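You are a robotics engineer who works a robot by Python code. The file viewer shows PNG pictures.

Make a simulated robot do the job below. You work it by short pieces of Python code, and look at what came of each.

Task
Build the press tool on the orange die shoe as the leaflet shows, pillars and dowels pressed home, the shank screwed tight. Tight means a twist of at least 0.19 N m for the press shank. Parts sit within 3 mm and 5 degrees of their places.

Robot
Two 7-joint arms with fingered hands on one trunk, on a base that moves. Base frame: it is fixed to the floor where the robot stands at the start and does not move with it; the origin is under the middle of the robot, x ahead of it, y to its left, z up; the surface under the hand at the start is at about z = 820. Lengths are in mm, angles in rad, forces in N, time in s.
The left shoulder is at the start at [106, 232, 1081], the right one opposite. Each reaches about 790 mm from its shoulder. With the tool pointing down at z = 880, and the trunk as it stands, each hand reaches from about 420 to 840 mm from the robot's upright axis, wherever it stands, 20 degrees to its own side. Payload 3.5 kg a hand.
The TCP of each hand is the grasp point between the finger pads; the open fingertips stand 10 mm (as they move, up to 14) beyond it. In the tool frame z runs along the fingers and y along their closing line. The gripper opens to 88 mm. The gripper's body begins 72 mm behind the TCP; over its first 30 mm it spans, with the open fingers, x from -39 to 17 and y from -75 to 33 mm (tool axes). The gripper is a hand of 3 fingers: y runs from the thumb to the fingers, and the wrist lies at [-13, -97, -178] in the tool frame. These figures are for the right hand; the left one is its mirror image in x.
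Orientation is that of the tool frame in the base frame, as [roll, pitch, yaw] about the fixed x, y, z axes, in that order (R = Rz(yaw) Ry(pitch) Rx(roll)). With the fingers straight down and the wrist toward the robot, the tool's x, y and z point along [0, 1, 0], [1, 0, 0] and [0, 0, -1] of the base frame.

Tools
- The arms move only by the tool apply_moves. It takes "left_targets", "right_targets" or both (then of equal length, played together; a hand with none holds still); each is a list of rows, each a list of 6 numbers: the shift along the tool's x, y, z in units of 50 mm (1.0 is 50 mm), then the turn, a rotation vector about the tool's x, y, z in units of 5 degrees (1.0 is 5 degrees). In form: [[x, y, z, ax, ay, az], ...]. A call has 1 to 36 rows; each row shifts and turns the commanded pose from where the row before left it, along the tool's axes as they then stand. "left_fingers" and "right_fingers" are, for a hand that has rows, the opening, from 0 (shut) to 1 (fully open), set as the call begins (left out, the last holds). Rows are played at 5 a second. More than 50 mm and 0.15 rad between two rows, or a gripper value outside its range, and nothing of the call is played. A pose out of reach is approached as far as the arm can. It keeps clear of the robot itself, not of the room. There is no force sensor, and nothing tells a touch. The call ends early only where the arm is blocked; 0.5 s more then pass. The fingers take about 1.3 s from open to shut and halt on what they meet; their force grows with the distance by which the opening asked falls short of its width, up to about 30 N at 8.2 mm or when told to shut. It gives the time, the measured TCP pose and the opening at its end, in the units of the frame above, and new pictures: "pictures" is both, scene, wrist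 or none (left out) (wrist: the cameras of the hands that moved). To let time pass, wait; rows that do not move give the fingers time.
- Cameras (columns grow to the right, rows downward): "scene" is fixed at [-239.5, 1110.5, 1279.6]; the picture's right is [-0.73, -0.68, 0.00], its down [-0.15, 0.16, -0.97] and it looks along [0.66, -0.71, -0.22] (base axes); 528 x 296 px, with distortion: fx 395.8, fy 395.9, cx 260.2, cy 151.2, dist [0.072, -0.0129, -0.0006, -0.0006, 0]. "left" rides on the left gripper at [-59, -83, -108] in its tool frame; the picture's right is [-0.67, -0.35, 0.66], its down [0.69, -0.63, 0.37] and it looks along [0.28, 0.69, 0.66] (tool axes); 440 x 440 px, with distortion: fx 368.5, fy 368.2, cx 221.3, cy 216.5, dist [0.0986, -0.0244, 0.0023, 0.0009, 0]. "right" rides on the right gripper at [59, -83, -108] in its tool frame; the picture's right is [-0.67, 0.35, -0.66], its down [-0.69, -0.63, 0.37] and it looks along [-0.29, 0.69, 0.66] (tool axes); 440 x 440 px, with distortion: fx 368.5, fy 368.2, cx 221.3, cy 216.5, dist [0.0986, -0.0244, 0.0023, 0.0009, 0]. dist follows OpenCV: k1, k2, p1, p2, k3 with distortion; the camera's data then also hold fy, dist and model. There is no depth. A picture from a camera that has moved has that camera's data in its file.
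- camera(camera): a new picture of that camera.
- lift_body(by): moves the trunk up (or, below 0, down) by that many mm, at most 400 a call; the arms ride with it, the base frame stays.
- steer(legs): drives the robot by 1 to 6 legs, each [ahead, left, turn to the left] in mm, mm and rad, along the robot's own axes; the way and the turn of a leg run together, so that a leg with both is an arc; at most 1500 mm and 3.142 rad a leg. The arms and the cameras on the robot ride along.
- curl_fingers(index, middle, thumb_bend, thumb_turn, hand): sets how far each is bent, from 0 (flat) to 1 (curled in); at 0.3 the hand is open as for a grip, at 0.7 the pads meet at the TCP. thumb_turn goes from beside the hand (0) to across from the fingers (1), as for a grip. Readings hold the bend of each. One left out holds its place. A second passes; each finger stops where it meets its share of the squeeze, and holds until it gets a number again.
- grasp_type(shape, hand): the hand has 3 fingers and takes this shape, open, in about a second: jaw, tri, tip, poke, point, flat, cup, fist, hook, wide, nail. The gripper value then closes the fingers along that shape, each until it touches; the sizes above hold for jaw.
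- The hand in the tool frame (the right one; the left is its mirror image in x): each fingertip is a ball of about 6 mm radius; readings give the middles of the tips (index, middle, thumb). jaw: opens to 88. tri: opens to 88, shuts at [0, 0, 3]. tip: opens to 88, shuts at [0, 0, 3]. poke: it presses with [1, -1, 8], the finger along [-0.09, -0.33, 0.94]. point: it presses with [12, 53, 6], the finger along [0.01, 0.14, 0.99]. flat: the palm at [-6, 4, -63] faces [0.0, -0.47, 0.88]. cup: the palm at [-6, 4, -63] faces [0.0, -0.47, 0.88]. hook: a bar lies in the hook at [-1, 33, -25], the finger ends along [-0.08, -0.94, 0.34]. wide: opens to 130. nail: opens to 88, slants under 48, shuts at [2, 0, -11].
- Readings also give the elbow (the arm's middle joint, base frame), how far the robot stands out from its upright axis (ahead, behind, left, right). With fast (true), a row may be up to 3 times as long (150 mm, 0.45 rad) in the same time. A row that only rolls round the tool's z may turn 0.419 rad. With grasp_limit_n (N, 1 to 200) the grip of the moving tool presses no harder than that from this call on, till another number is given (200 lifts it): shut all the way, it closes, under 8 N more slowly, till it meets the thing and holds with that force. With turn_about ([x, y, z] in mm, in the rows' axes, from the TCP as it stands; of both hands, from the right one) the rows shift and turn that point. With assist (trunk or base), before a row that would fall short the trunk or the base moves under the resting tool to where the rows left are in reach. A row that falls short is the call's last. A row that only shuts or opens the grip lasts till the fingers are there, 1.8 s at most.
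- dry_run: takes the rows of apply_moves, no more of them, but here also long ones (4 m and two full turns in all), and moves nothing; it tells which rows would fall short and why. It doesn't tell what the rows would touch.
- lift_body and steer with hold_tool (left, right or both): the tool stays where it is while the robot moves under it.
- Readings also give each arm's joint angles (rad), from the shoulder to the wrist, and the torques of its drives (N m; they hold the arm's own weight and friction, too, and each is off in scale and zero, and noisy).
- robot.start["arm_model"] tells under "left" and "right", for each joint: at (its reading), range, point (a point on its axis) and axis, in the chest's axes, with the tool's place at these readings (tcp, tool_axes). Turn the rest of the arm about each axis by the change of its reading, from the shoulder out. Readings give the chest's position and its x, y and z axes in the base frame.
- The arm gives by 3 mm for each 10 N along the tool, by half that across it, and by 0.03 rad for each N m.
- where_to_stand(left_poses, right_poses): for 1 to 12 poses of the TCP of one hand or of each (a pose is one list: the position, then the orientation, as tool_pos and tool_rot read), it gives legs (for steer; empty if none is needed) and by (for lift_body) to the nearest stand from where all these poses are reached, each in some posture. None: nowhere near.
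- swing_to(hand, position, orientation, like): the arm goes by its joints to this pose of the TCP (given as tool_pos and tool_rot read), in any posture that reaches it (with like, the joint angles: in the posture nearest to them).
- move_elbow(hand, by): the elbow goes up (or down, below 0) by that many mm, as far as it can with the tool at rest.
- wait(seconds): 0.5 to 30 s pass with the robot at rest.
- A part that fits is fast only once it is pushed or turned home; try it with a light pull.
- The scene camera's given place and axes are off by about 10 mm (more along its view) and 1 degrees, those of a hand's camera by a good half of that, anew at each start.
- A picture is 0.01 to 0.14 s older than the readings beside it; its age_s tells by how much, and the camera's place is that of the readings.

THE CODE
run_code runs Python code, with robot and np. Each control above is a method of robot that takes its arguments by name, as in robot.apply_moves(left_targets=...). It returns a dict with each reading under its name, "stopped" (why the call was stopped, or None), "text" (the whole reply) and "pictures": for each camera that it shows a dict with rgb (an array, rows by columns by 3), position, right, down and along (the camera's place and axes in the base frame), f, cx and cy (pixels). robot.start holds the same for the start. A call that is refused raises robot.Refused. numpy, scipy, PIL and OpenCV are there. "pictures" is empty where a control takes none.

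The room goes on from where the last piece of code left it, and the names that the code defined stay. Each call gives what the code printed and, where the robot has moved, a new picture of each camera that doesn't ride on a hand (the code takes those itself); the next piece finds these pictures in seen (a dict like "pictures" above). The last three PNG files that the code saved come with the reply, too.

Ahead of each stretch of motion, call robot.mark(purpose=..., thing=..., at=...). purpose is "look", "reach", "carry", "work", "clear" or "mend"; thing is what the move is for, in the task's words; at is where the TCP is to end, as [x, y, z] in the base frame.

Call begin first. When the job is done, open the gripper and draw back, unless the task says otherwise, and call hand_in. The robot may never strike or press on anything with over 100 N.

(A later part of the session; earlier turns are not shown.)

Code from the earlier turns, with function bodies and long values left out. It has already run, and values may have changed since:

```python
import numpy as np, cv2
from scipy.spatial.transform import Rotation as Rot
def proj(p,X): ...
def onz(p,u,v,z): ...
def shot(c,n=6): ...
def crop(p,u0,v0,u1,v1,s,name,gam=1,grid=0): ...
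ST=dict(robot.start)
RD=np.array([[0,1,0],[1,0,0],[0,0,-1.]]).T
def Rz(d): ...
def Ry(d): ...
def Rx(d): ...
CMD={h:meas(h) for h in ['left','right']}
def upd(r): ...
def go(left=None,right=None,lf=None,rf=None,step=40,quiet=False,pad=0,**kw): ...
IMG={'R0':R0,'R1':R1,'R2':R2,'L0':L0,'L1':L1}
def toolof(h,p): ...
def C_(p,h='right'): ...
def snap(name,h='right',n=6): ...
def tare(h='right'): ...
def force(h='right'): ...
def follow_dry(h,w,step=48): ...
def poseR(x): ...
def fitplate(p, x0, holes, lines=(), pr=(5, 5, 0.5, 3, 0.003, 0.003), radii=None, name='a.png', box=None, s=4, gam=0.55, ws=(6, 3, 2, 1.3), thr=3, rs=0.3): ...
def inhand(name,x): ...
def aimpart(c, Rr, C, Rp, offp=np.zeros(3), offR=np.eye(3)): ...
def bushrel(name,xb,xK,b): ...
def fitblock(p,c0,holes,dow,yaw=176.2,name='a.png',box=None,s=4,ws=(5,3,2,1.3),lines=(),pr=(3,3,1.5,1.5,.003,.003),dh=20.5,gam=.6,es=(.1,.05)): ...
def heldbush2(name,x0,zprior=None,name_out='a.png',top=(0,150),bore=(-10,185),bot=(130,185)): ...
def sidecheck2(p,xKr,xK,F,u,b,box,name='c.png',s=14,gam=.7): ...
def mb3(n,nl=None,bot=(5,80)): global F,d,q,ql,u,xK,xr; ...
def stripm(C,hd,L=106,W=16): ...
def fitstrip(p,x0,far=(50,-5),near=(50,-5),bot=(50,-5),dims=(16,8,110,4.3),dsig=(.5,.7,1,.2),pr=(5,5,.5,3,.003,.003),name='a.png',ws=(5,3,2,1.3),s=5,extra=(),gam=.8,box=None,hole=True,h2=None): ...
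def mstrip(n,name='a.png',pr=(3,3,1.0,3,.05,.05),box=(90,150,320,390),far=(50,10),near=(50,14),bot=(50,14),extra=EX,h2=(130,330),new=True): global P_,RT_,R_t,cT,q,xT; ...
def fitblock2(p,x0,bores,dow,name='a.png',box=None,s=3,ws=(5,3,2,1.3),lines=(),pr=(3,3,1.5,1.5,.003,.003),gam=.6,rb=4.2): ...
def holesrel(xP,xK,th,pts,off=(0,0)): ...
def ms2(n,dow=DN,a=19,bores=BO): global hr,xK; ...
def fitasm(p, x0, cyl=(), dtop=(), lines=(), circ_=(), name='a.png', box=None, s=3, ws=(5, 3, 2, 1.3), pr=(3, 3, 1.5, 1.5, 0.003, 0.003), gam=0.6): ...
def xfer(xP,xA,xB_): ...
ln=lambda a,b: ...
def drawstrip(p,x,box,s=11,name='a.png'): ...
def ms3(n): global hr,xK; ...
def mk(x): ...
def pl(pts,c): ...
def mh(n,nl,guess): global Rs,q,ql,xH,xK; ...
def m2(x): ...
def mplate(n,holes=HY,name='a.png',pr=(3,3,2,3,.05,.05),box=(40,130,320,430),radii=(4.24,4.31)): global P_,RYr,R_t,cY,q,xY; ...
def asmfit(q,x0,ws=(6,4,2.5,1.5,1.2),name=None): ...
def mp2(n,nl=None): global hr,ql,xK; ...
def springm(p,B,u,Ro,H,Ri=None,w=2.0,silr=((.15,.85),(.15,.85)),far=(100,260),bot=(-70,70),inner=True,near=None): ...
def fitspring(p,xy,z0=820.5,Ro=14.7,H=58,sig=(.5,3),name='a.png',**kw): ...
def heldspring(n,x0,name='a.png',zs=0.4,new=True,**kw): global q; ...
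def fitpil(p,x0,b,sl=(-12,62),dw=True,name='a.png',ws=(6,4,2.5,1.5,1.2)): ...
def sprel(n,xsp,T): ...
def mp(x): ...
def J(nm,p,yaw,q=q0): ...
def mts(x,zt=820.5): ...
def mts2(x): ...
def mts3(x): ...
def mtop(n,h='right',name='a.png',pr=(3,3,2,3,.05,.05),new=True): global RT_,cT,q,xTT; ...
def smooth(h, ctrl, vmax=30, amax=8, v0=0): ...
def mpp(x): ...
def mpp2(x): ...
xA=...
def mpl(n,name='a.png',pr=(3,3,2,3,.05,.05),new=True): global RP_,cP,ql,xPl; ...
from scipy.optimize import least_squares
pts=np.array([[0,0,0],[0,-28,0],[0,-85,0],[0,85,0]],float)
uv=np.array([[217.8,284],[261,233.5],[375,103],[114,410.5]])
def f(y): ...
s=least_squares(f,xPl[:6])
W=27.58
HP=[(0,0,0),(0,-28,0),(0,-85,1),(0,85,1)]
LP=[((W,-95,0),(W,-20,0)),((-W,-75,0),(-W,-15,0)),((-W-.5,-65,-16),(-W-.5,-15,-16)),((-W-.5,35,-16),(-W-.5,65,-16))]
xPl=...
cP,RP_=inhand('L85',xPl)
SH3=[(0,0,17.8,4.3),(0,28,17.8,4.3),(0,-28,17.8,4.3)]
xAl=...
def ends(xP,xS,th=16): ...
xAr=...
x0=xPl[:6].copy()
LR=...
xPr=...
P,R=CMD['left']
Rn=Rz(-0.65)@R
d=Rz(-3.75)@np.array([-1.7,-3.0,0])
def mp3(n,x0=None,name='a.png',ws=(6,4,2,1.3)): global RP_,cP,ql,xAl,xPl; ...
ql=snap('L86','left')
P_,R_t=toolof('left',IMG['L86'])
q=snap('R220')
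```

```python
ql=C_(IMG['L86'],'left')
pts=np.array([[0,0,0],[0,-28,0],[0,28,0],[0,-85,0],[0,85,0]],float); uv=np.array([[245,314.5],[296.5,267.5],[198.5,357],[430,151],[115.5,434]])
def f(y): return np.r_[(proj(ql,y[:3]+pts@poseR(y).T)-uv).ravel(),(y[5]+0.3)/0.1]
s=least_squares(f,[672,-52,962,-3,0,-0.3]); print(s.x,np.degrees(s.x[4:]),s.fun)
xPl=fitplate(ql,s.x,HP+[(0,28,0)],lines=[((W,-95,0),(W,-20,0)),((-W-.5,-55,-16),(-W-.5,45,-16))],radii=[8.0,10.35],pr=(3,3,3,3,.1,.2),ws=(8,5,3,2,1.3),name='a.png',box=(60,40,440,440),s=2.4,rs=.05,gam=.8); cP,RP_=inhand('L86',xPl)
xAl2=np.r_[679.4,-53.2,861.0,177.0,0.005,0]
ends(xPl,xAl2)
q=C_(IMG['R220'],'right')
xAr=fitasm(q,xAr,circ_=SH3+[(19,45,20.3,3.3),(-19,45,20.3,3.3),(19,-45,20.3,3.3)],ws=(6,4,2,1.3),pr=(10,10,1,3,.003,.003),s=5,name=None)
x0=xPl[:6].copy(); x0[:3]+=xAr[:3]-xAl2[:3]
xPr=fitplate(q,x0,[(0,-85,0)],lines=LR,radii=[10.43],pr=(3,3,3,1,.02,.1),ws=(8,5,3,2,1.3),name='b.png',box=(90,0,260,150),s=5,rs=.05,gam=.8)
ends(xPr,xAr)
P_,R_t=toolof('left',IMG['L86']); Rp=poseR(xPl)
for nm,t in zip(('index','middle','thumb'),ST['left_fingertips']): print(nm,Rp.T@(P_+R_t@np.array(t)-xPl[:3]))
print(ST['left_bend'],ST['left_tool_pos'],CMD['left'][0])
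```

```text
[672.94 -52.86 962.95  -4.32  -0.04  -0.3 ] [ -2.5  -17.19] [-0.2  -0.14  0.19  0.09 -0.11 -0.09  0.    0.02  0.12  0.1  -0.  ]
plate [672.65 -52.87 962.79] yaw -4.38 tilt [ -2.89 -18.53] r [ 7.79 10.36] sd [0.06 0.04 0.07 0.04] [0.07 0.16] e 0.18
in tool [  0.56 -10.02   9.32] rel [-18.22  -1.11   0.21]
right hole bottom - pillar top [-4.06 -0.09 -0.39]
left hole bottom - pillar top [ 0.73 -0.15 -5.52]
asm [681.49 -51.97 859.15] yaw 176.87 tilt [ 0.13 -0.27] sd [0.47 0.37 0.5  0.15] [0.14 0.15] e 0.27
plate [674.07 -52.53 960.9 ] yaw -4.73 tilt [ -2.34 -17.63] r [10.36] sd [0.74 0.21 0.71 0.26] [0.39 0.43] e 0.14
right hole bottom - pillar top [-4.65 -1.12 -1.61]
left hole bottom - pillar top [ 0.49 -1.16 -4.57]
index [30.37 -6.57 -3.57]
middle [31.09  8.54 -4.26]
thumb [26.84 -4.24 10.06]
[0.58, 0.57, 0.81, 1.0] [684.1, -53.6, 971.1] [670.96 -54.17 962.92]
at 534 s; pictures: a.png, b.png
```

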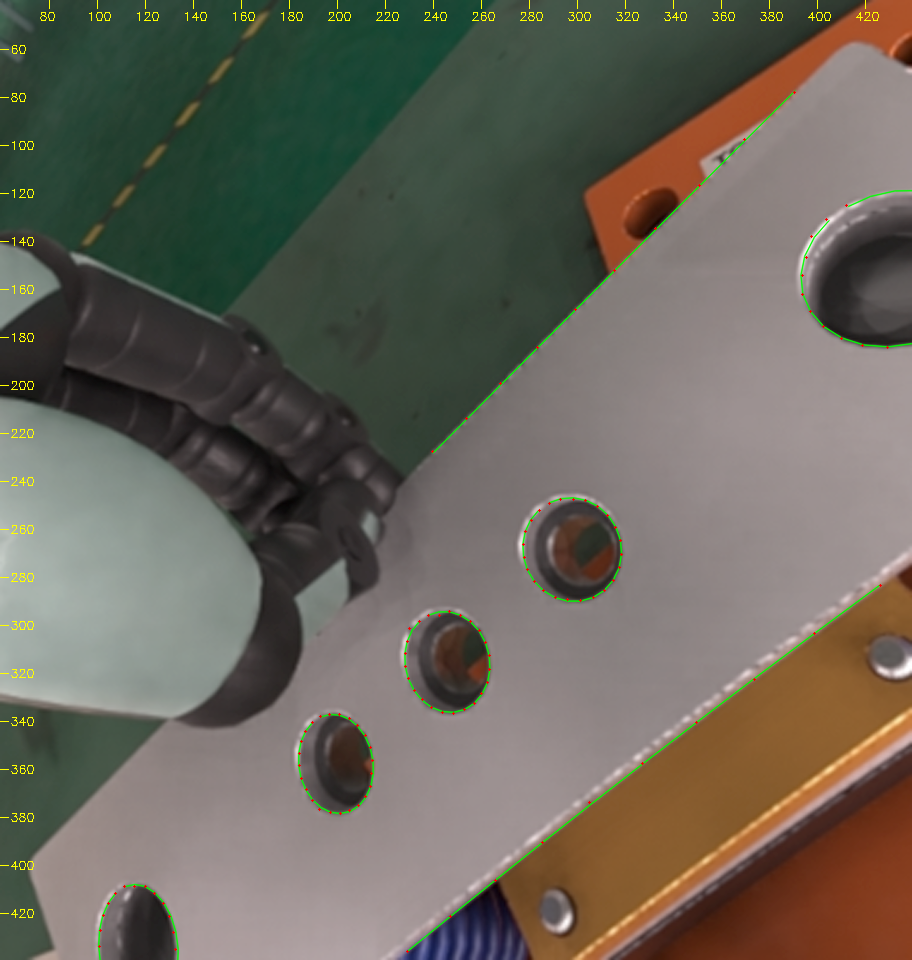

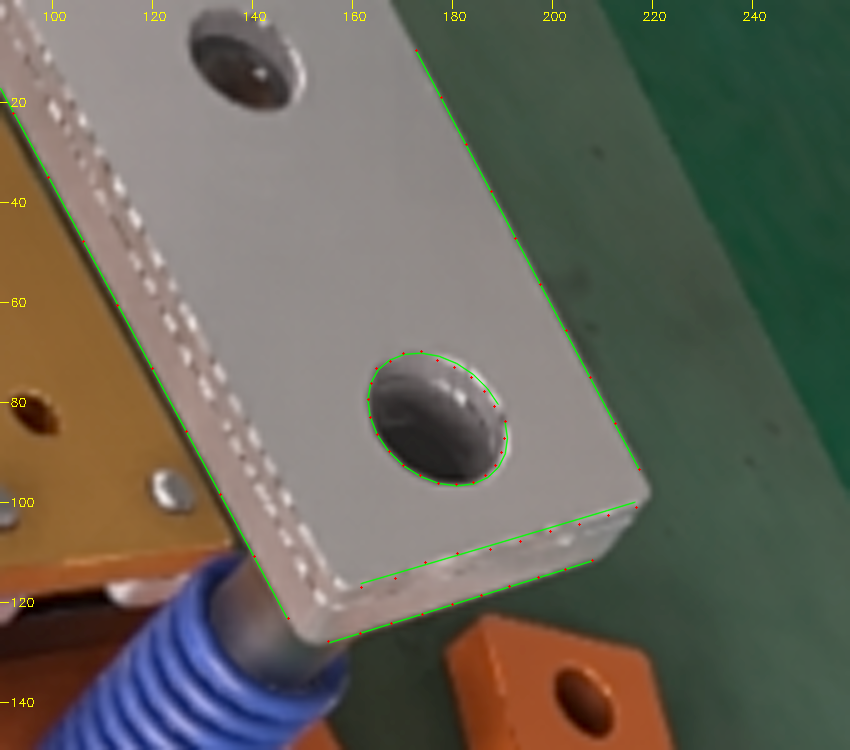

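```python
robot.mark(purpose="mend",thing="punch plate",at=[674,-53,958])
r=upd(robot.curl_fingers(index=0.33,middle=0.33,hand='left')); print(ST['left_tool_pos'],ST['left_bend'],ST['left_fingertips']); force('left')
ql=snap('L87','left')
def mp4(n,x0,ws=(8,5,3,2,1.3),name='a.png',holes=None,lines=None):
    global ql,cP,RP_,xPl,xAl
    ql=C_(IMG[n],'left')
    xPl=fitplate(ql,x0[:6],holes or HP+[(0,28,0)],lines=lines or [((W,-95,0),(W,-20,0)),((-W-.5,-55,-16),(-W-.5,45,-16))],radii=[7.9,10.35],pr=(3,3,3,3,.1,.2),ws=ws,name=name,box=(60,20,440,440),s=2.2,rs=.05,gam=.8); cP,RP_=inhand(n,xPl)
    return ends(xPl,xAl2)
mp4('L87',xPl)
q=snap('R221'); crop(q,90,0,260,150,5,'b.png',gam=.7,grid=20);
```

```text
[675.1, -54.7, 965.4] [0.33, 0.33, 1.0, 0.84] [[-5.4, 45.6, 2.6], [9.3, 47.0, 3.2], [-4.1, 16.2, -10.8]]
force on thing ~ [  0.4  -1.  -13.9] dtau [-7.31 -3.33 -4.36 -0.51  0.9  -0.14 -0.16]
L87 tool [675.07 -54.71 965.75] err [ 4.11 -0.54  2.83] [-0.26  0.13  0.37] tips [[-5.4, 45.6, 2.6], [9.3, 47.0, 3.2], [-4.1, 16.2, -10.8]]
plate [673.75 -52.82 961.58] yaw -4.30 tilt [ -2.56 -17.39] r [ 7.78 10.21] sd [0.04 0.03 0.05 0.04] [0.06 0.17] e 0.19
in tool [ 1.83 -1.41  4.16] rel [-18.13  -0.69   0.16]
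right hole bottom - pillar top [-3.08  0.08 -2.02]
left hole bottom - pillar top [ 1.33  0.04 -6.52]
R221 tool [ 556.6  -249.45 1011.29] err [ 4.6  -4.45  1.29] [-0.07 -0.15 -0.22] tips [[4.9, 43.0, 4.1], [-9.1, 42.6, 3.0], [0.9, -43.3, 2.7]]
at 536 s; pictures: scene, a.png, b.png
```

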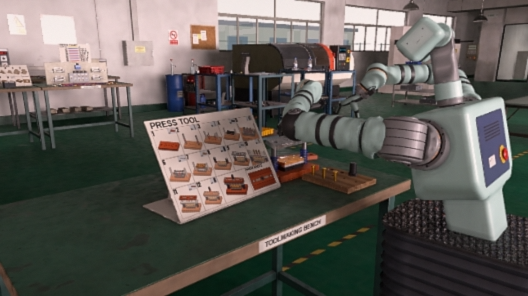

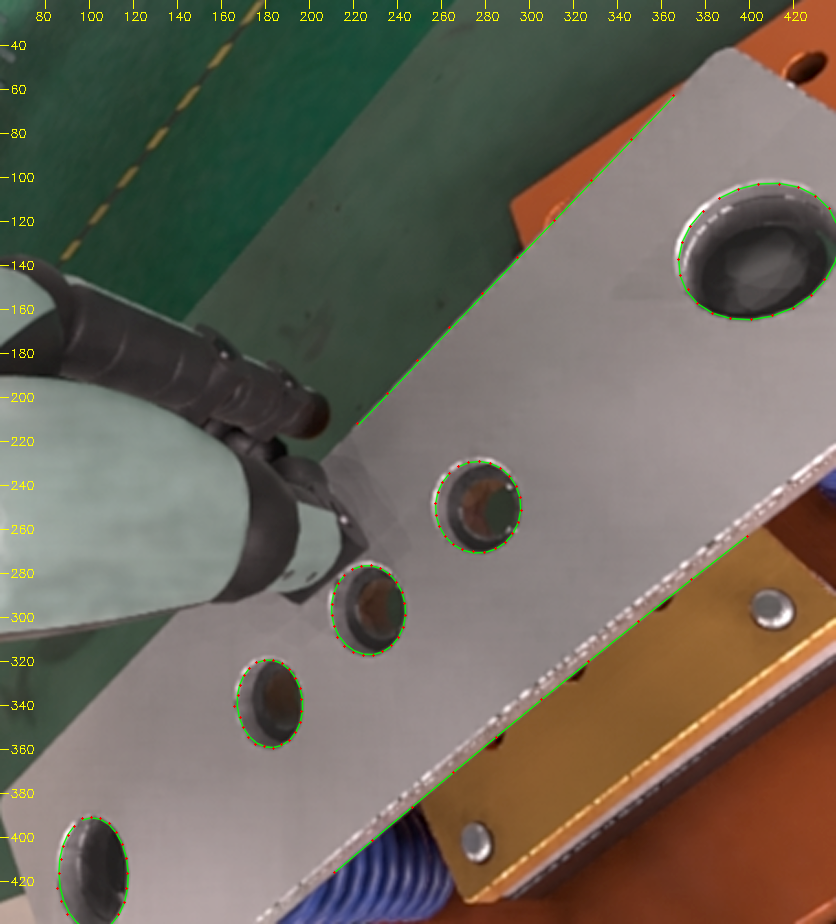

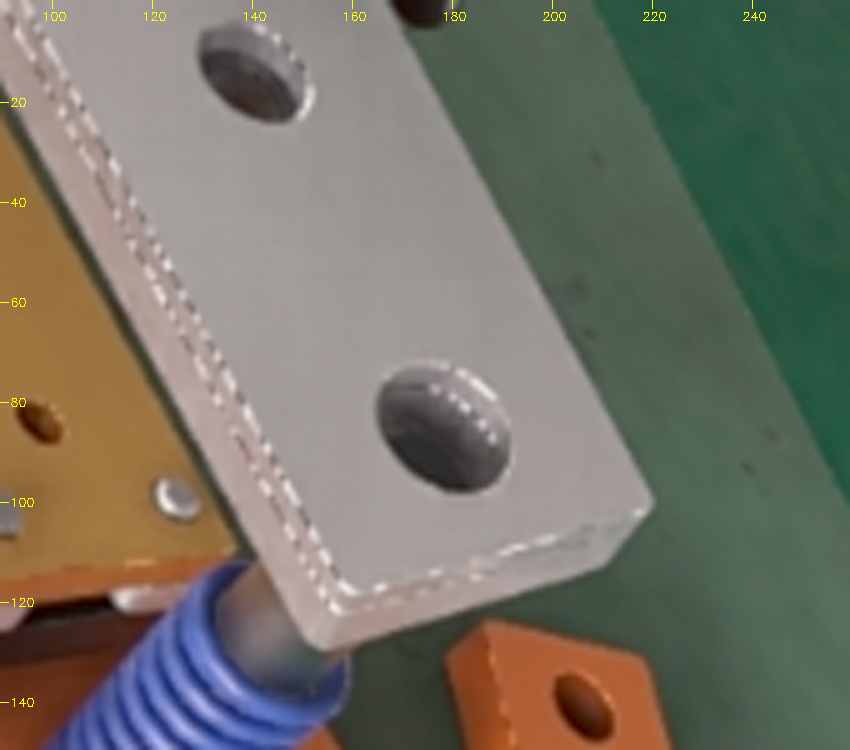

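```python
P,R=CMD['left']; OFF=np.array([4.1,-0.5,2.5])
Rp=poseR(xPl); Pg,Rg=aimpart(np.array([1.4,1.0,-6.5]),RD,xPl[:3],Rp,offp=OFF)
print(Pg,np.degrees(Rot.from_matrix(Rg@RD.T).as_rotvec()))
w=[(Pg+Rg@[0,0,-24],Rg,12),(Pg+Rg@[0,0,-24],Rg),(Pg,Rg,10)]
print(follow_dry('left',w))
go(left=[(P+[-1,0,15],None,15)],quiet=True)
go(left=[(Pg+Rg@[0,0,-24],Rg,12)],lf=0.85,pad=2); print(ST['left_fingertips'],ST['left_bend'])
ql=snap('L88','left'); mp4('L88',xPl)
```

```text
[670.53 -53.94 952.61] [ -1.91 -17.47  -4.26]
(7, 'every row is in reach\nleft fingertips at the last pose, as now bent (base frame): [[719.0, -62.0, 966.0], [721.0, -48.0, 966.0], [687.0, -59.0, 971.0]]')
["left joints allow a turn about the tool's z of: [1.571, -1.047]"]
left t 537.6 pos [667.7 -53.  978.3] err [ 4.34 -0.12  2.81] deg [-0.18  0.27 -0.21] w 75.2 q [ 1.68  0.57 -1.04  1.62  1.17 -1.77  1.81]
["left joints allow a turn about the tool's z of: [2.269, -0.873]"]
[[-5.2, 42.9, 2.9], [8.8, 43.5, 3.3], [-0.9, -44.4, 3.1]] [0.36, 0.36, 0.36, 0.98]
L88 tool [667.3  -52.97 978.28] err [ 3.93 -0.09  2.79] [-0.06  0.19 -0.12] tips [[-5.2, 42.9, 2.9], [8.8, 43.5, 3.3], [-0.9, -44.4, 3.1]]
plate [673.94 -52.36 961.74] yaw -4.27 tilt [ -2.52 -17.47] r [ 7.74 10.21] sd [0.07 0.03 0.05 0.05] [0.05 0.17] e 0.21
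in tool [ 1.52  1.35 17.72] rel [-0.27  0.15 -0.11]
right hole bottom - pillar top [-2.86  0.57 -1.91]
left hole bottom - pillar top [ 1.46  0.54 -6.3 ]
at 538 s; pictures: scene, a.png
```

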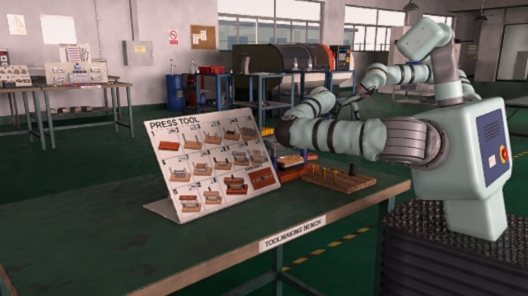

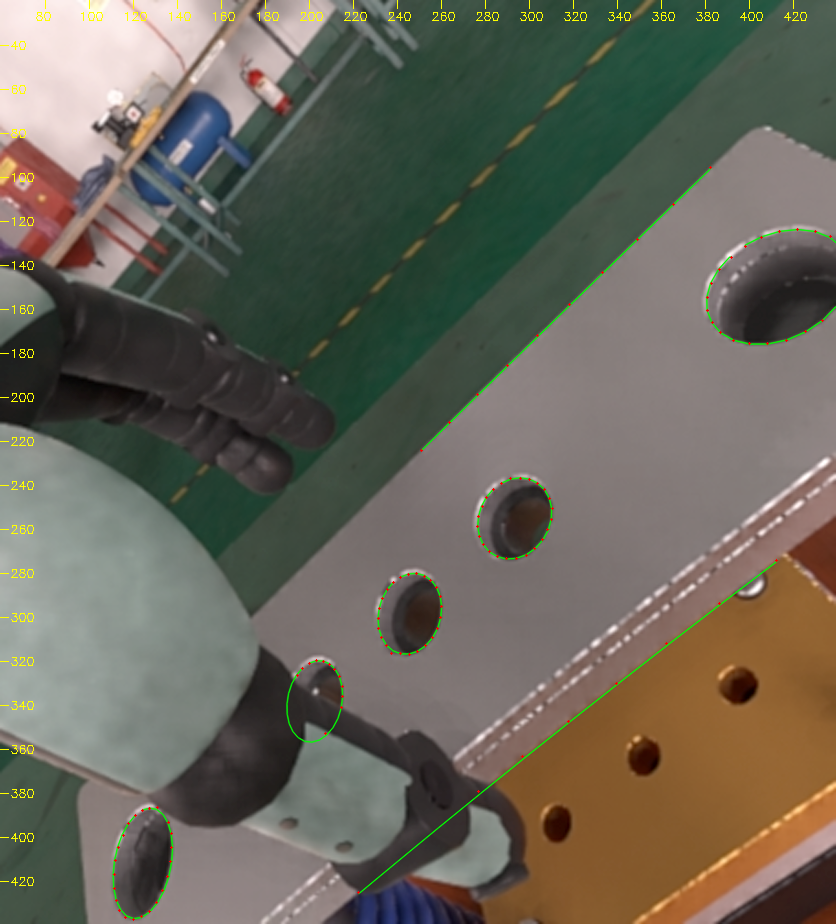

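```python
P,R=CMD['left']
go(left=[(P+R@[0,0,24.5],None,10)]); tare('left')
go(left=[(CMD['left'][0],None)],lf=0.0,pad=4); print(ST['left_fingertips'],ST['left_bend']); force('left')
ql=snap('L89','left'); mp4('L89',xPl,holes=HP,lines=LP)
q=snap('R222'); crop(q,90,0,260,150,5,'b.png',gam=.7,grid=20);
```

```text
left t 538.9 pos [674.9 -56.  954.4] err [ 4.22 -2.04  2.27] deg [-0.37 -0.01 -0.2 ] w 75.2 q [ 1.65  0.56 -1.08  1.59  1.1  -1.7   1.8 ]
["left joints allow a turn about the tool's z of: [2.269, -1.047]"]
left t 541.4 pos [675.  -55.6 954.3] err [ 4.32 -1.64  2.17] deg [-0.48  0.12 -0.09] w 42.9 q [ 1.65  0.56 -1.07  1.59  1.1  -1.7   1.8 ]
["left joints allow a turn about the tool's z of: [2.269, -1.047]"]
[[-6.1, 31.1, 2.9], [9.4, 32.3, 3.0], [0.4, -30.5, 2.4]] [0.47, 0.47, 0.54, 1.0]
force on thing ~ [-1.4  0.4  1.3] dtau [ 0.77  0.    0.41  0.29  0.03 -0.01  0.  ]
L89 tool [673.98 -54.76 953.68] err [ 3.3  -0.8   1.55] [-0.39  0.15 -0.04] tips [[-6.1, 31.1, 2.9], [9.4, 32.3, 3.0], [0.4, -30.5, 2.4]]
plate [673.63 -52.54 961.09] yaw -4.26 tilt [ -2.38 -17.25] r [ 7.89 10.33] sd [0.05 0.03 0.04 0.05] [0.05 0.12] e 0.40
in tool [ 1.97  1.74 -7.27] rel [0.03 0.56 0.08]
right hole bottom - pillar top [-3.16  0.4  -2.77]
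left hole bottom - pillar top [ 1.06  0.37 -6.8 ]
R222 tool [ 556.66 -249.34 1011.16] err [ 4.66 -4.34  1.16] [-0.07 -0.13 -0.21] tips [[4.9, 43.0, 4.1], [-9.1, 42.6, 3.0], [0.9, -43.3, 2.7]]
at 541 s; pictures: scene, a.png, b.png
```

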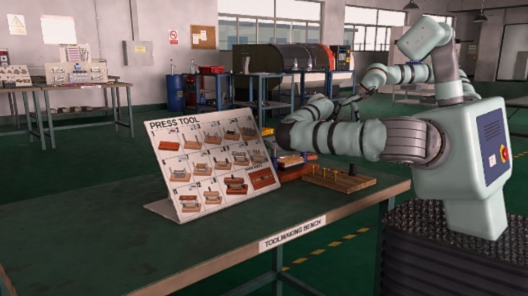

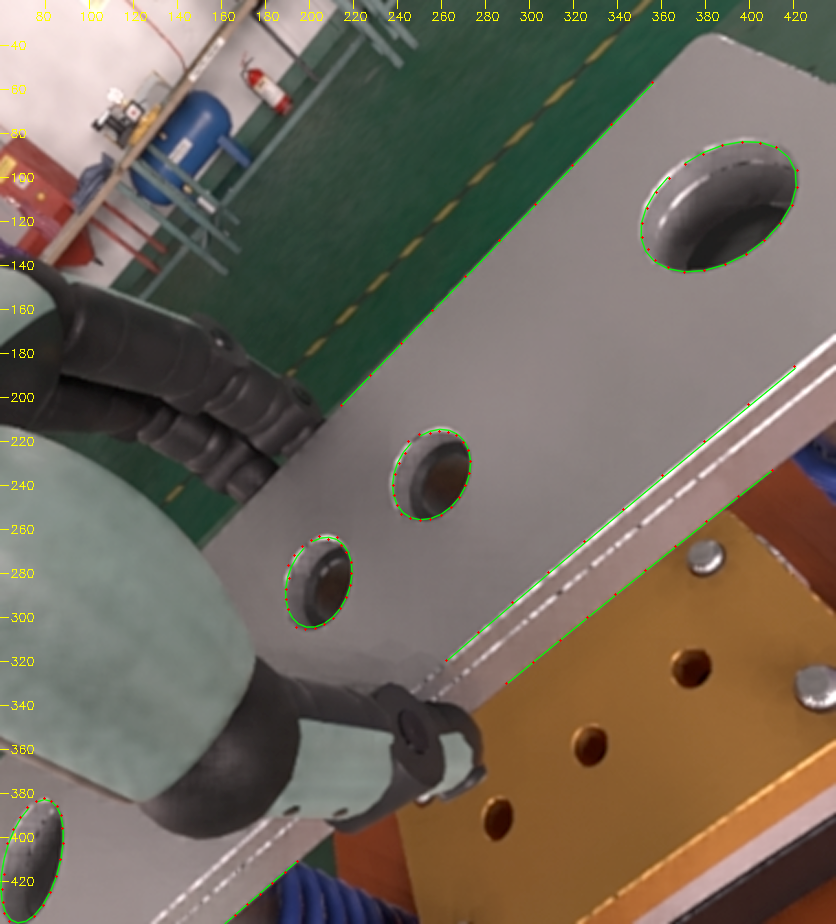

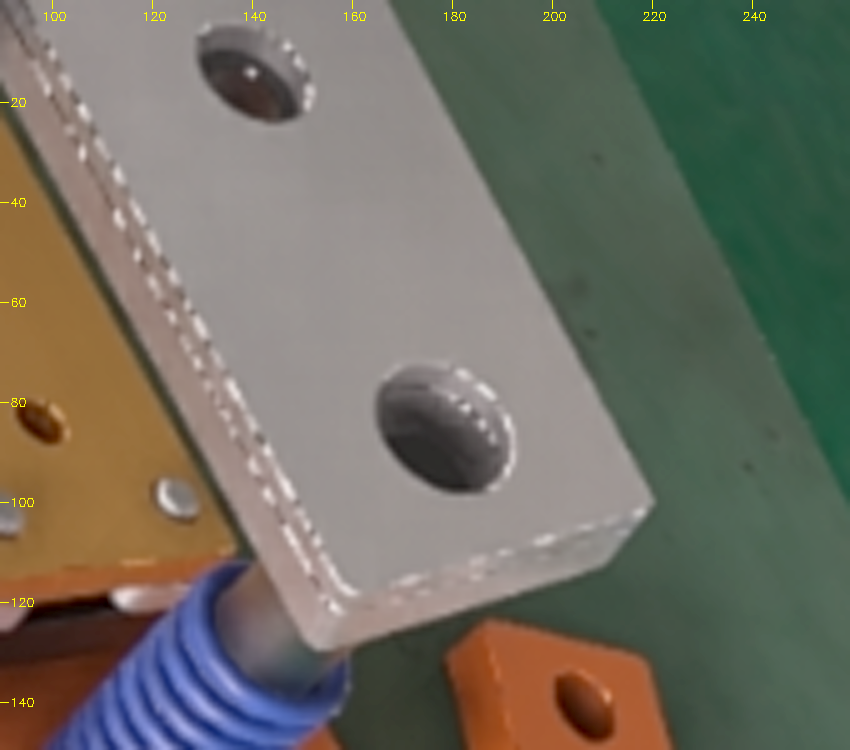

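```python
OFF=np.array([3.9,-1.0,2.0]); OFR=Rot.from_rotvec(np.radians([-0.4,0.1,-0.1])).as_matrix()
TOPC=xAl2[:3]+poseR(xAl2)@[0,0,89.6]
def pcmd(d,tilt,yaw=-3.1,roll=0.3):
    Rp=Rz(yaw)@Rx(roll)@Ry(tilt); F=TOPC+Rz(-3.75)@np.array(d,float); return aimpart(cP,RP_,F+Rp[:,2]*16,Rp,offp=OFF,offR=OFR)
Rp=poseR(xPl); print(Rot.from_matrix(Rp).as_euler('ZXY',degrees=True))
print(CMD['left'][0],pcmd((-1.05,0.4,-4.8),-17.3,-4.6,-1.2)[0])
a=pcmd((2.3,0.3,-4.3),-15,-2.9,-0.3); b=pcmd((2.0,0.3,-5.0),-9,-2.9,0.2)
go(left=[(a[0],a[1],1.5),(b[0],b[1],1.5)]); force('left')
ql=snap('L90','left'); P_,R_t=toolof('left',IMG['L90']); Rp=R_t@RP_; yaw=np.degrees(np.arctan2(Rp[1,0],Rp[0,0])); rv=Rot.from_matrix(Rp@Rz(-yaw)).as_rotvec()
mp4('L90',np.r_[P_+R_t@cP,yaw,rv[:2]],holes=HP,lines=LP); print(ST['left_fingertips'])
q=snap('R223'); crop(q,90,0,260,150,5,'b.png',gam=.7,grid=20);
```

```text
[ -4.43  -1.07 -17.38]
[670.68 -53.96 952.13] [670.09 -53.71 951.67]
left t 542.6 pos [678.9 -55.7 952.1] err [ 4.56 -1.31  0.14] deg [-0.37  0.21  0.02] w 41.5 q [ 1.7   0.51 -1.05  1.45  1.28 -1.76  1.73]
["left joints allow a turn about the tool's z of: [1.92, -1.222]"]
force on thing ~ [-1.   0.7  7.9] dtau [ 4.41  1.22  2.24  0.87 -0.83 -0.15  0.12]
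L90 tool [677.78 -56.36 951.8 ] err [ 3.45 -1.97 -0.16] [-0.19  0.24 -0.03] tips [[-5.5, 29.9, 4.2], [9.5, 31.5, 3.5], [-0.2, -31.5, 3.4]]
plate [677.4  -54.06 958.51] yaw -3.67 tilt [-1.5 -8.8] r [ 7.83 10.26] sd [0.05 0.03 0.04 0.04] [0.04 0.12] e 0.35
in tool [ 2.26  0.55 -6.72] rel [ 0.01 -0.9   0.77]
right hole bottom - pillar top [-0.6  -0.8  -6.08]
left hole bottom - pillar top [ 1.6 -0.8 -9.7]
[[-5.5, 29.9, 4.2], [9.5, 31.5, 3.5], [-0.2, -31.5, 3.4]]
R223 tool [ 557.52 -248.21 1009.9 ] err [ 5.52 -3.21 -0.1 ] [ 0.   -0.06 -0.21] tips [[4.9, 43.0, 4.1], [-9.1, 42.6, 3.0], [0.9, -43.3, 2.7]]
at 543 s; pictures: scene, a.png, b.png
```

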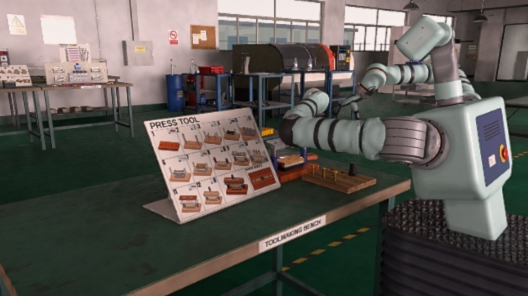

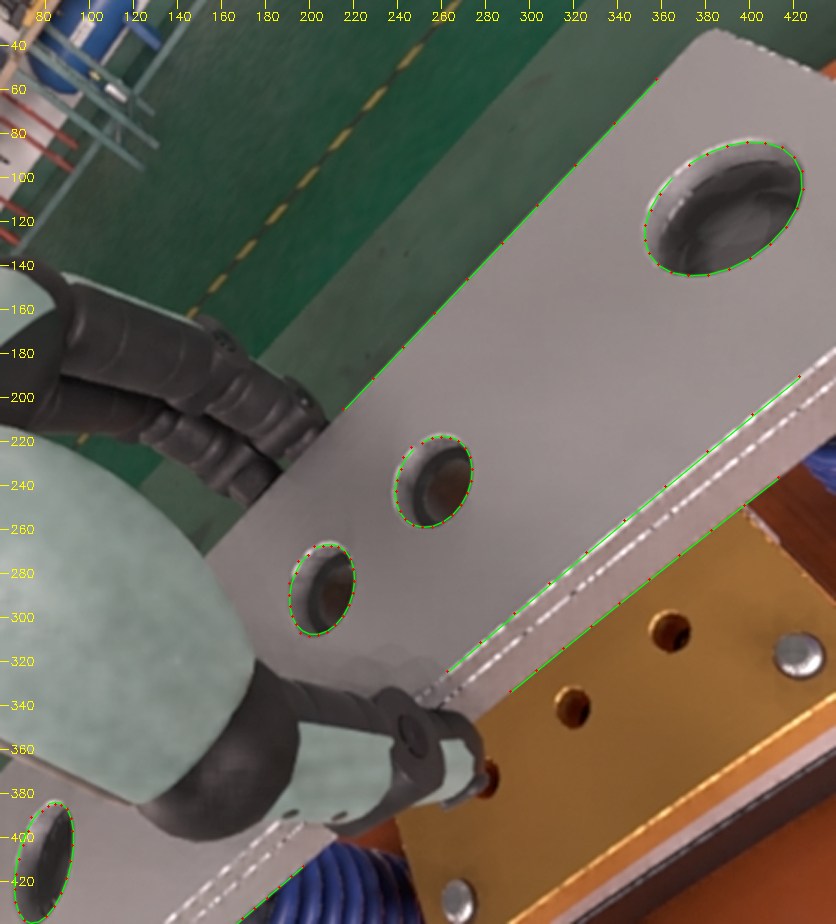

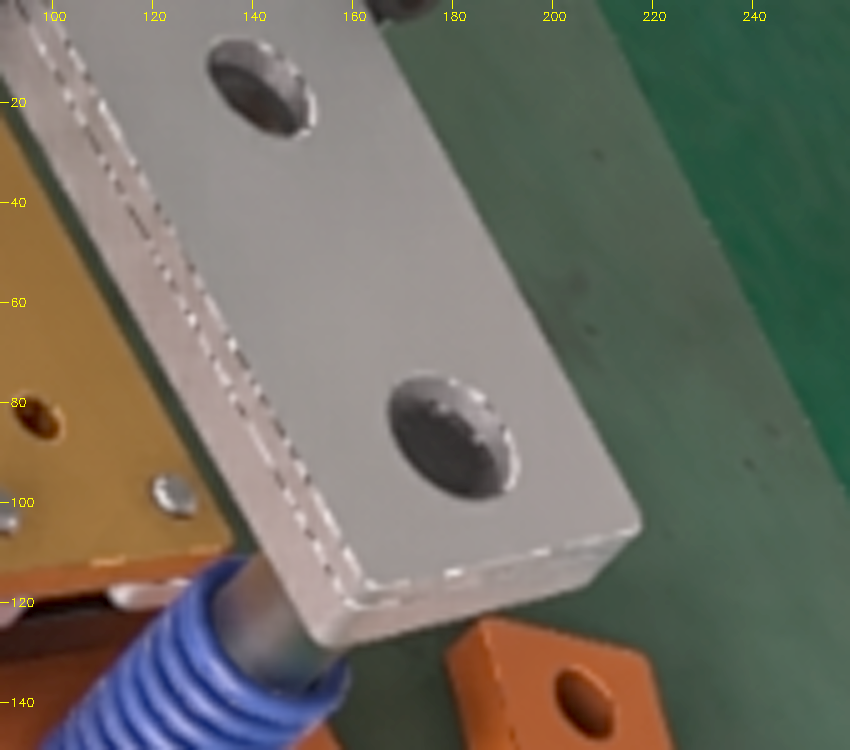

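```python
robot.mark(purpose="carry",thing="punch plate",at=[678,-55,913])
a=pcmd((0.6,0.2,-7.0),0,-3.3,0.6); b=pcmd((0.3,0.2,-22),0,-3.5,0.6)
go(left=[(a[0],a[1],1.5),(b[0],b[1],6)]); force('left')
def mp5(n,**kw):
    snap(n,'left'); P_,R_t=toolof('left',IMG[n]); Rp=R_t@RP_; yaw=np.degrees(np.arctan2(Rp[1,0],Rp[0,0])); rv=Rot.from_matrix(Rp@Rz(-yaw)).as_rotvec()
    return mp4(n,np.r_[P_+R_t@cP,yaw,rv[:2]],**kw)
mp5('L91',holes=HP[:2],lines=LP)
```

```text
left t 543.8 pos [679.6 -55.1 938.9] err [ 4.44 -0.41  3.08] deg [-0.53 -0.08  0.06] w 40.2 q [ 1.72  0.45 -1.04  1.28  1.42 -1.8   1.64]
["left joints allow a turn about the tool's z of: [1.571, -1.047]"]
force on thing ~ [-4.   0.8  2.9] dtau [ 2.05  0.11  0.    1.2   0.32  0.01 -0.05]
L91 tool [678.61 -55.51 938.55] err [ 3.45 -0.83  2.72] [-0.47 -0.04  0.13] tips [[-5.5, 29.9, 4.2], [9.5, 31.5, 3.5], [-0.2, -31.5, 3.4]]
plate [679.69 -52.66 944.36] yaw -3.62 tilt [-3.83 -0.  ] r [ 7.8  10.35] sd [0.08 0.06 0.11 0.1 ] [0.13 0.14] e 0.25
in tool [ 3.05  0.97 -5.74] rel [-0.05 -5.26  1.12]
right hole bottom - pillar top [ -0.64   0.12 -16.11]
left hole bottom - pillar top [  1.23  -0.24 -28.29]
at 544 s; pictures: scene, a.png
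```

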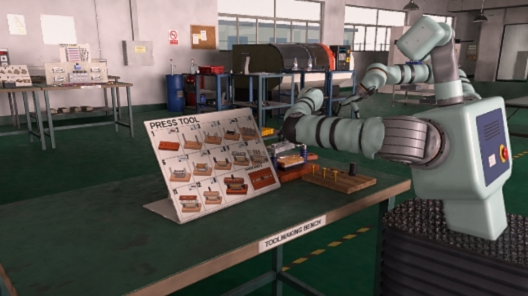

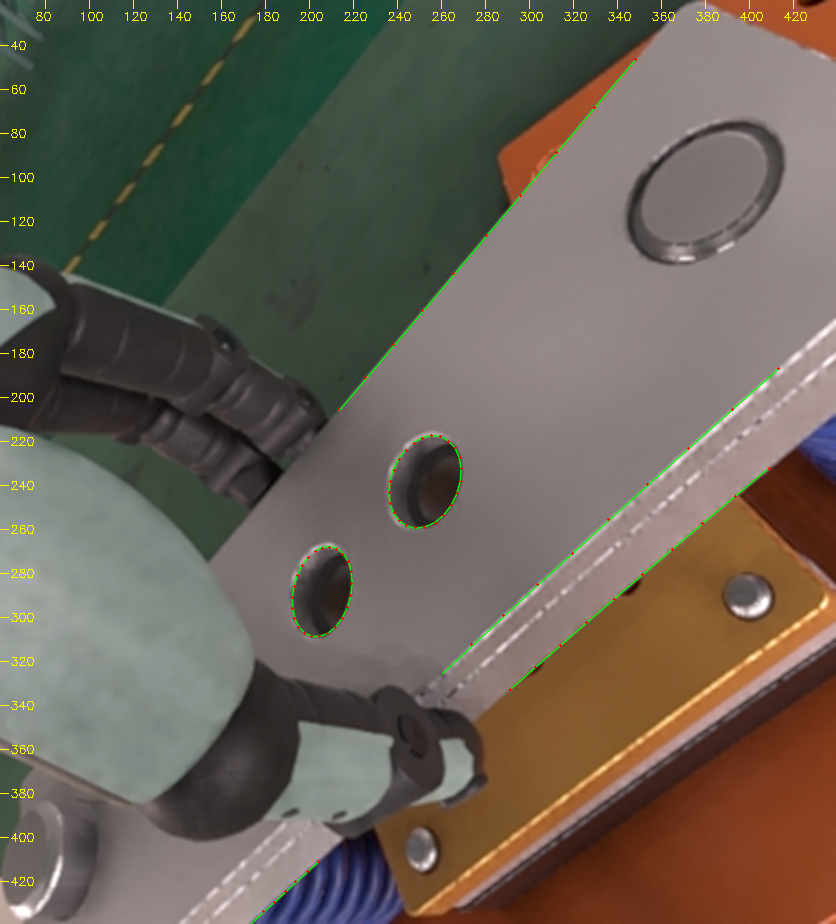

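```python
a=pcmd((0.3,0.0,-23),0,-3.6,0.5); b=pcmd((0.3,0.0,-36),0,-3.6,1.5)
print(CMD['left'][0],a[0],b[0],np.degrees(Rot.from_matrix(b[1]@RD.T).as_rotvec()))
go(left=[(a[0],a[1],3),(b[0],b[1],5)]); force('left')
mp5('L92',holes=HP[:2],lines=LP); print(ST['left_fingertips'])
```

```text
[675.16 -54.69 935.82] [674.71 -55.22 935.58] [674.7  -55.39 922.54] [ 7.16 -0.26 -2.37]
left t 545.0 pos [678.9 -55.7 934.3] err [ 4.2  -0.31 11.76] deg [-0.31 -0.48 -0.09] w 41.2 q [ 1.75  0.4  -1.07  1.22  1.41 -1.85  1.63]
["left joints allow a turn about the tool's z of: [1.571, -0.873]"]
force on thing ~ [ -2.4  -1.  -17.6] dtau [-8.43 -3.87 -5.42 -0.65  2.18  0.51 -0.05]
L92 tool [677.23 -56.36 933.81] err [ 2.52 -0.97 11.28] [-0.18 -0.4  -0.11] tips [[-5.5, 31.2, 3.3], [9.6, 31.5, 3.1], [1.8, -30.0, 3.2]]
plate [677.36 -56.03 943.87] yaw -6.70 tilt [-5.42 -1.31] r [ 7.91 10.35] sd [0.14 0.15 0.2  0.19] [0.34 0.25] e 0.49
in tool [ 1.56  0.21 -9.94] rel [ -1.48 -12.32   4.1 ]
right hole bottom - pillar top [ -7.01  -3.53 -14.47]
left hole bottom - pillar top [  4.17  -4.46 -30.83]
[[-5.5, 31.2, 3.3], [9.6, 31.5, 3.1], [1.8, -30.0, 3.2]]
at 545 s; pictures: scene, a.png
```

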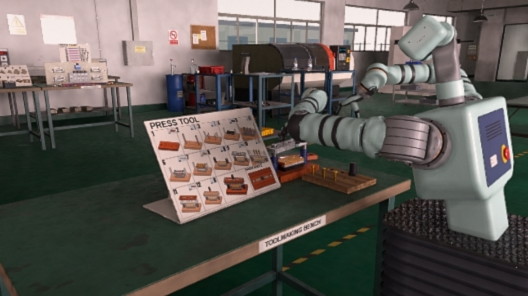

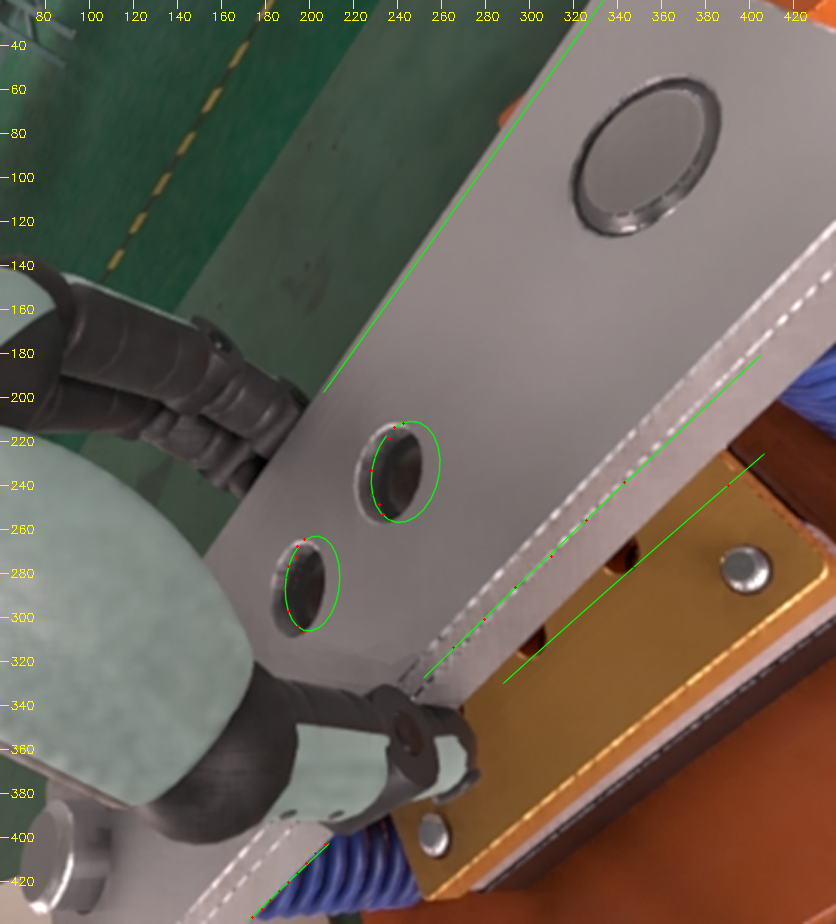

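```python
robot.mark(purpose="mend",thing="punch plate",at=[675,-107,918])
P,R=CMD['left']; Rg=OFR.T@Rz(-3.7)@Rx(-2)@RD
Pg=np.array([675,-107.0,945.0])-np.array([3.8,-0.7,2.3])
w=[(Pg+[3.4,52,-4],Rg,30),(Pg,Rg,26)]
print(follow_dry('left',w)[1][:100])
go(left=[(P+[0,0,10],None,10)],quiet=True); force('left')
go(left=[(CMD['left'][0],None)],lf=0.82,quiet=True,pad=1)
go(left=w); tare('left')
ql=snap('L93','left')
mp4('L93',np.r_[679.7,-52.7,944.4,-3.6,np.radians(-3.9),0],holes=[(0,0,0),(0,-28,0)],lines=[((W,-95,0),(W,-75,0)),((-W-.5,-100,-16),(-W-.5,-70,-16)),((20,-104.8,0),(-20,-104.8,0))]); print(ST['left_fingertips'])
```

```text
every row is in reach
left fingertips at the last pose, as now bent (base frame): [[707.0, -114.0, 9
["left joints allow a turn about the tool's z of: [1.571, -0.873]"]
force on thing ~ [-1.8  0.2 -1.5] dtau [-0.45  0.53 -1.08  0.79  0.46  0.18  0.03]
["left joints allow a turn about the tool's z of: [1.571, -0.873]"]
left t 548.6 pos [ 676.1 -107.6  945.2] err [ 4.9 -1.3  2.5] deg [-0.16  0.35  0.28] w 74.1 q [ 1.77  0.32 -1.02  1.14  1.4  -1.75  1.62]
["left joints allow a turn about the tool's z of: [1.396, -0.698]"]
L93 tool [ 675.06 -107.4   943.78] err [ 3.86 -1.1   1.08] [-0.09  0.3   0.25] tips [[-5.4, 41.7, 2.9], [8.5, 42.6, 3.1], [-0.4, -43.0, 3.0]]
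plate [680.3  -53.67 945.9 ] yaw -3.64 tilt [-7.05  8.4 ] r [ 7.91 10.35] sd [0.24 0.14 0.16 0.18] [0.17 0.4 ] e 0.29
in tool [53.85  2.08 -3.73] rel [ 7.73 -5.85  0.18]
right hole bottom - pillar top [-1.46 -1.34 -8.82]
left hole bottom - pillar top [ -1.13  -2.8  -32.  ]
[[-5.4, 41.7, 2.9], [8.5, 42.6, 3.1], [-0.4, -43.0, 3.0]]
at 549 s; pictures: scene, a.png
```

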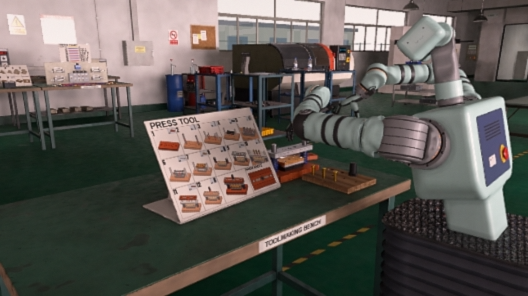

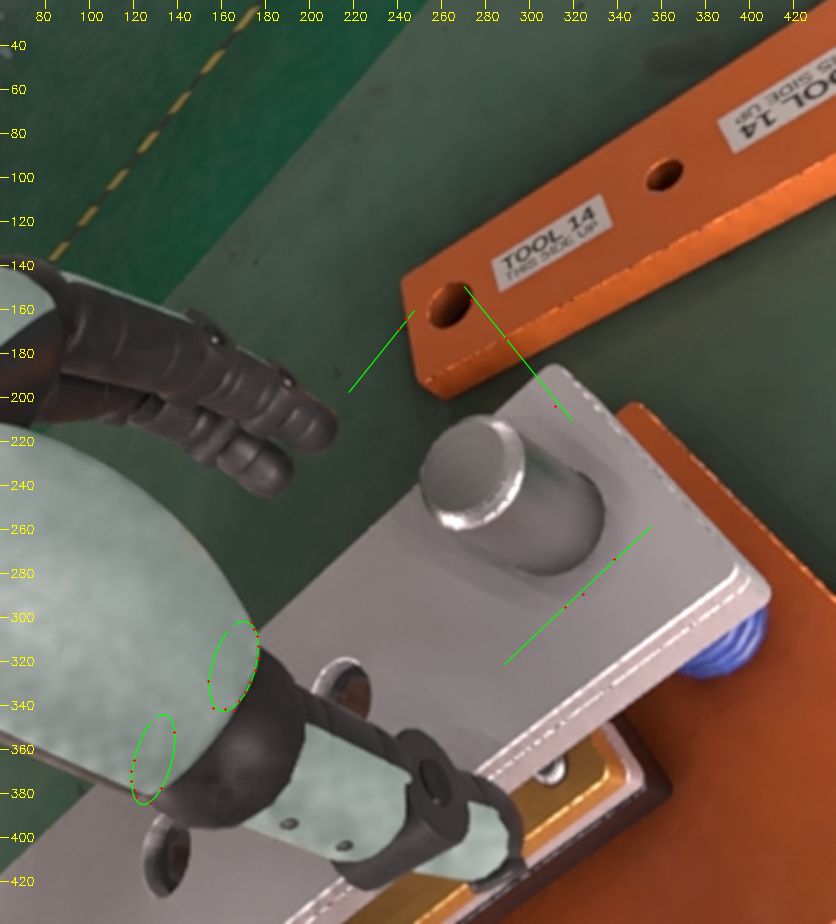

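```python
ql=C_(IMG['L93'],'left')
print(onz(ql,307,256,920.5),onz(ql,215,335,920.5),onz(ql,135,408,920.5),onz(ql,273,231,950.4))
mp4('L93',np.r_[679.7,-52.7,920.5,-3.7,0,0],holes=[(0,28,0),(0,-28,0,-70,60)],lines=[((W,-98,0),(W,-90,0)),((W,-65,0),(W,-15,0)),((-W-.5,-100,-16),(-W-.5,-50,-16)),((20,-104.8,0),(-20,-104.8,0))],ws=(10,6,4,2,1.3))
q=snap('R224'); crop(q,0,0,260,220,4,'b.png',gam=.7,grid=20)
sc=shot('scene'); crop(sc,250,120,340,200,10,'c.png',gam=.7);
```

```text
[ 673.98 -137.42  920.5 ] [677.59 -82.23 920.5 ] [680.28 -25.56 920.5 ] [ 671.59 -139.08  950.4 ]
plate [678.16 -54.61 921.26] yaw -3.67 tilt [ 0.05 -0.62] r [ 7.85 10.35] sd [0.06 0.05 0.09 0.06] [0.11 0.35] e 0.15
in tool [53.52  0.09 20.94] rel [-0.83  1.79  0.34]
right hole bottom - pillar top [ -2.    -1.03 -45.04]
left hole bottom - pillar top [ -0.01  -1.01 -45.64]
R224 tool [ 556.6  -247.98 1010.43] err [ 4.6  -2.98  0.43] [ 0.   -0.25 -0.2 ] tips [[4.9, 43.0, 4.1], [-9.1, 42.6, 3.0], [0.9, -43.3, 2.7]]
at 549 s; pictures: a.png, b.png, c.png
```

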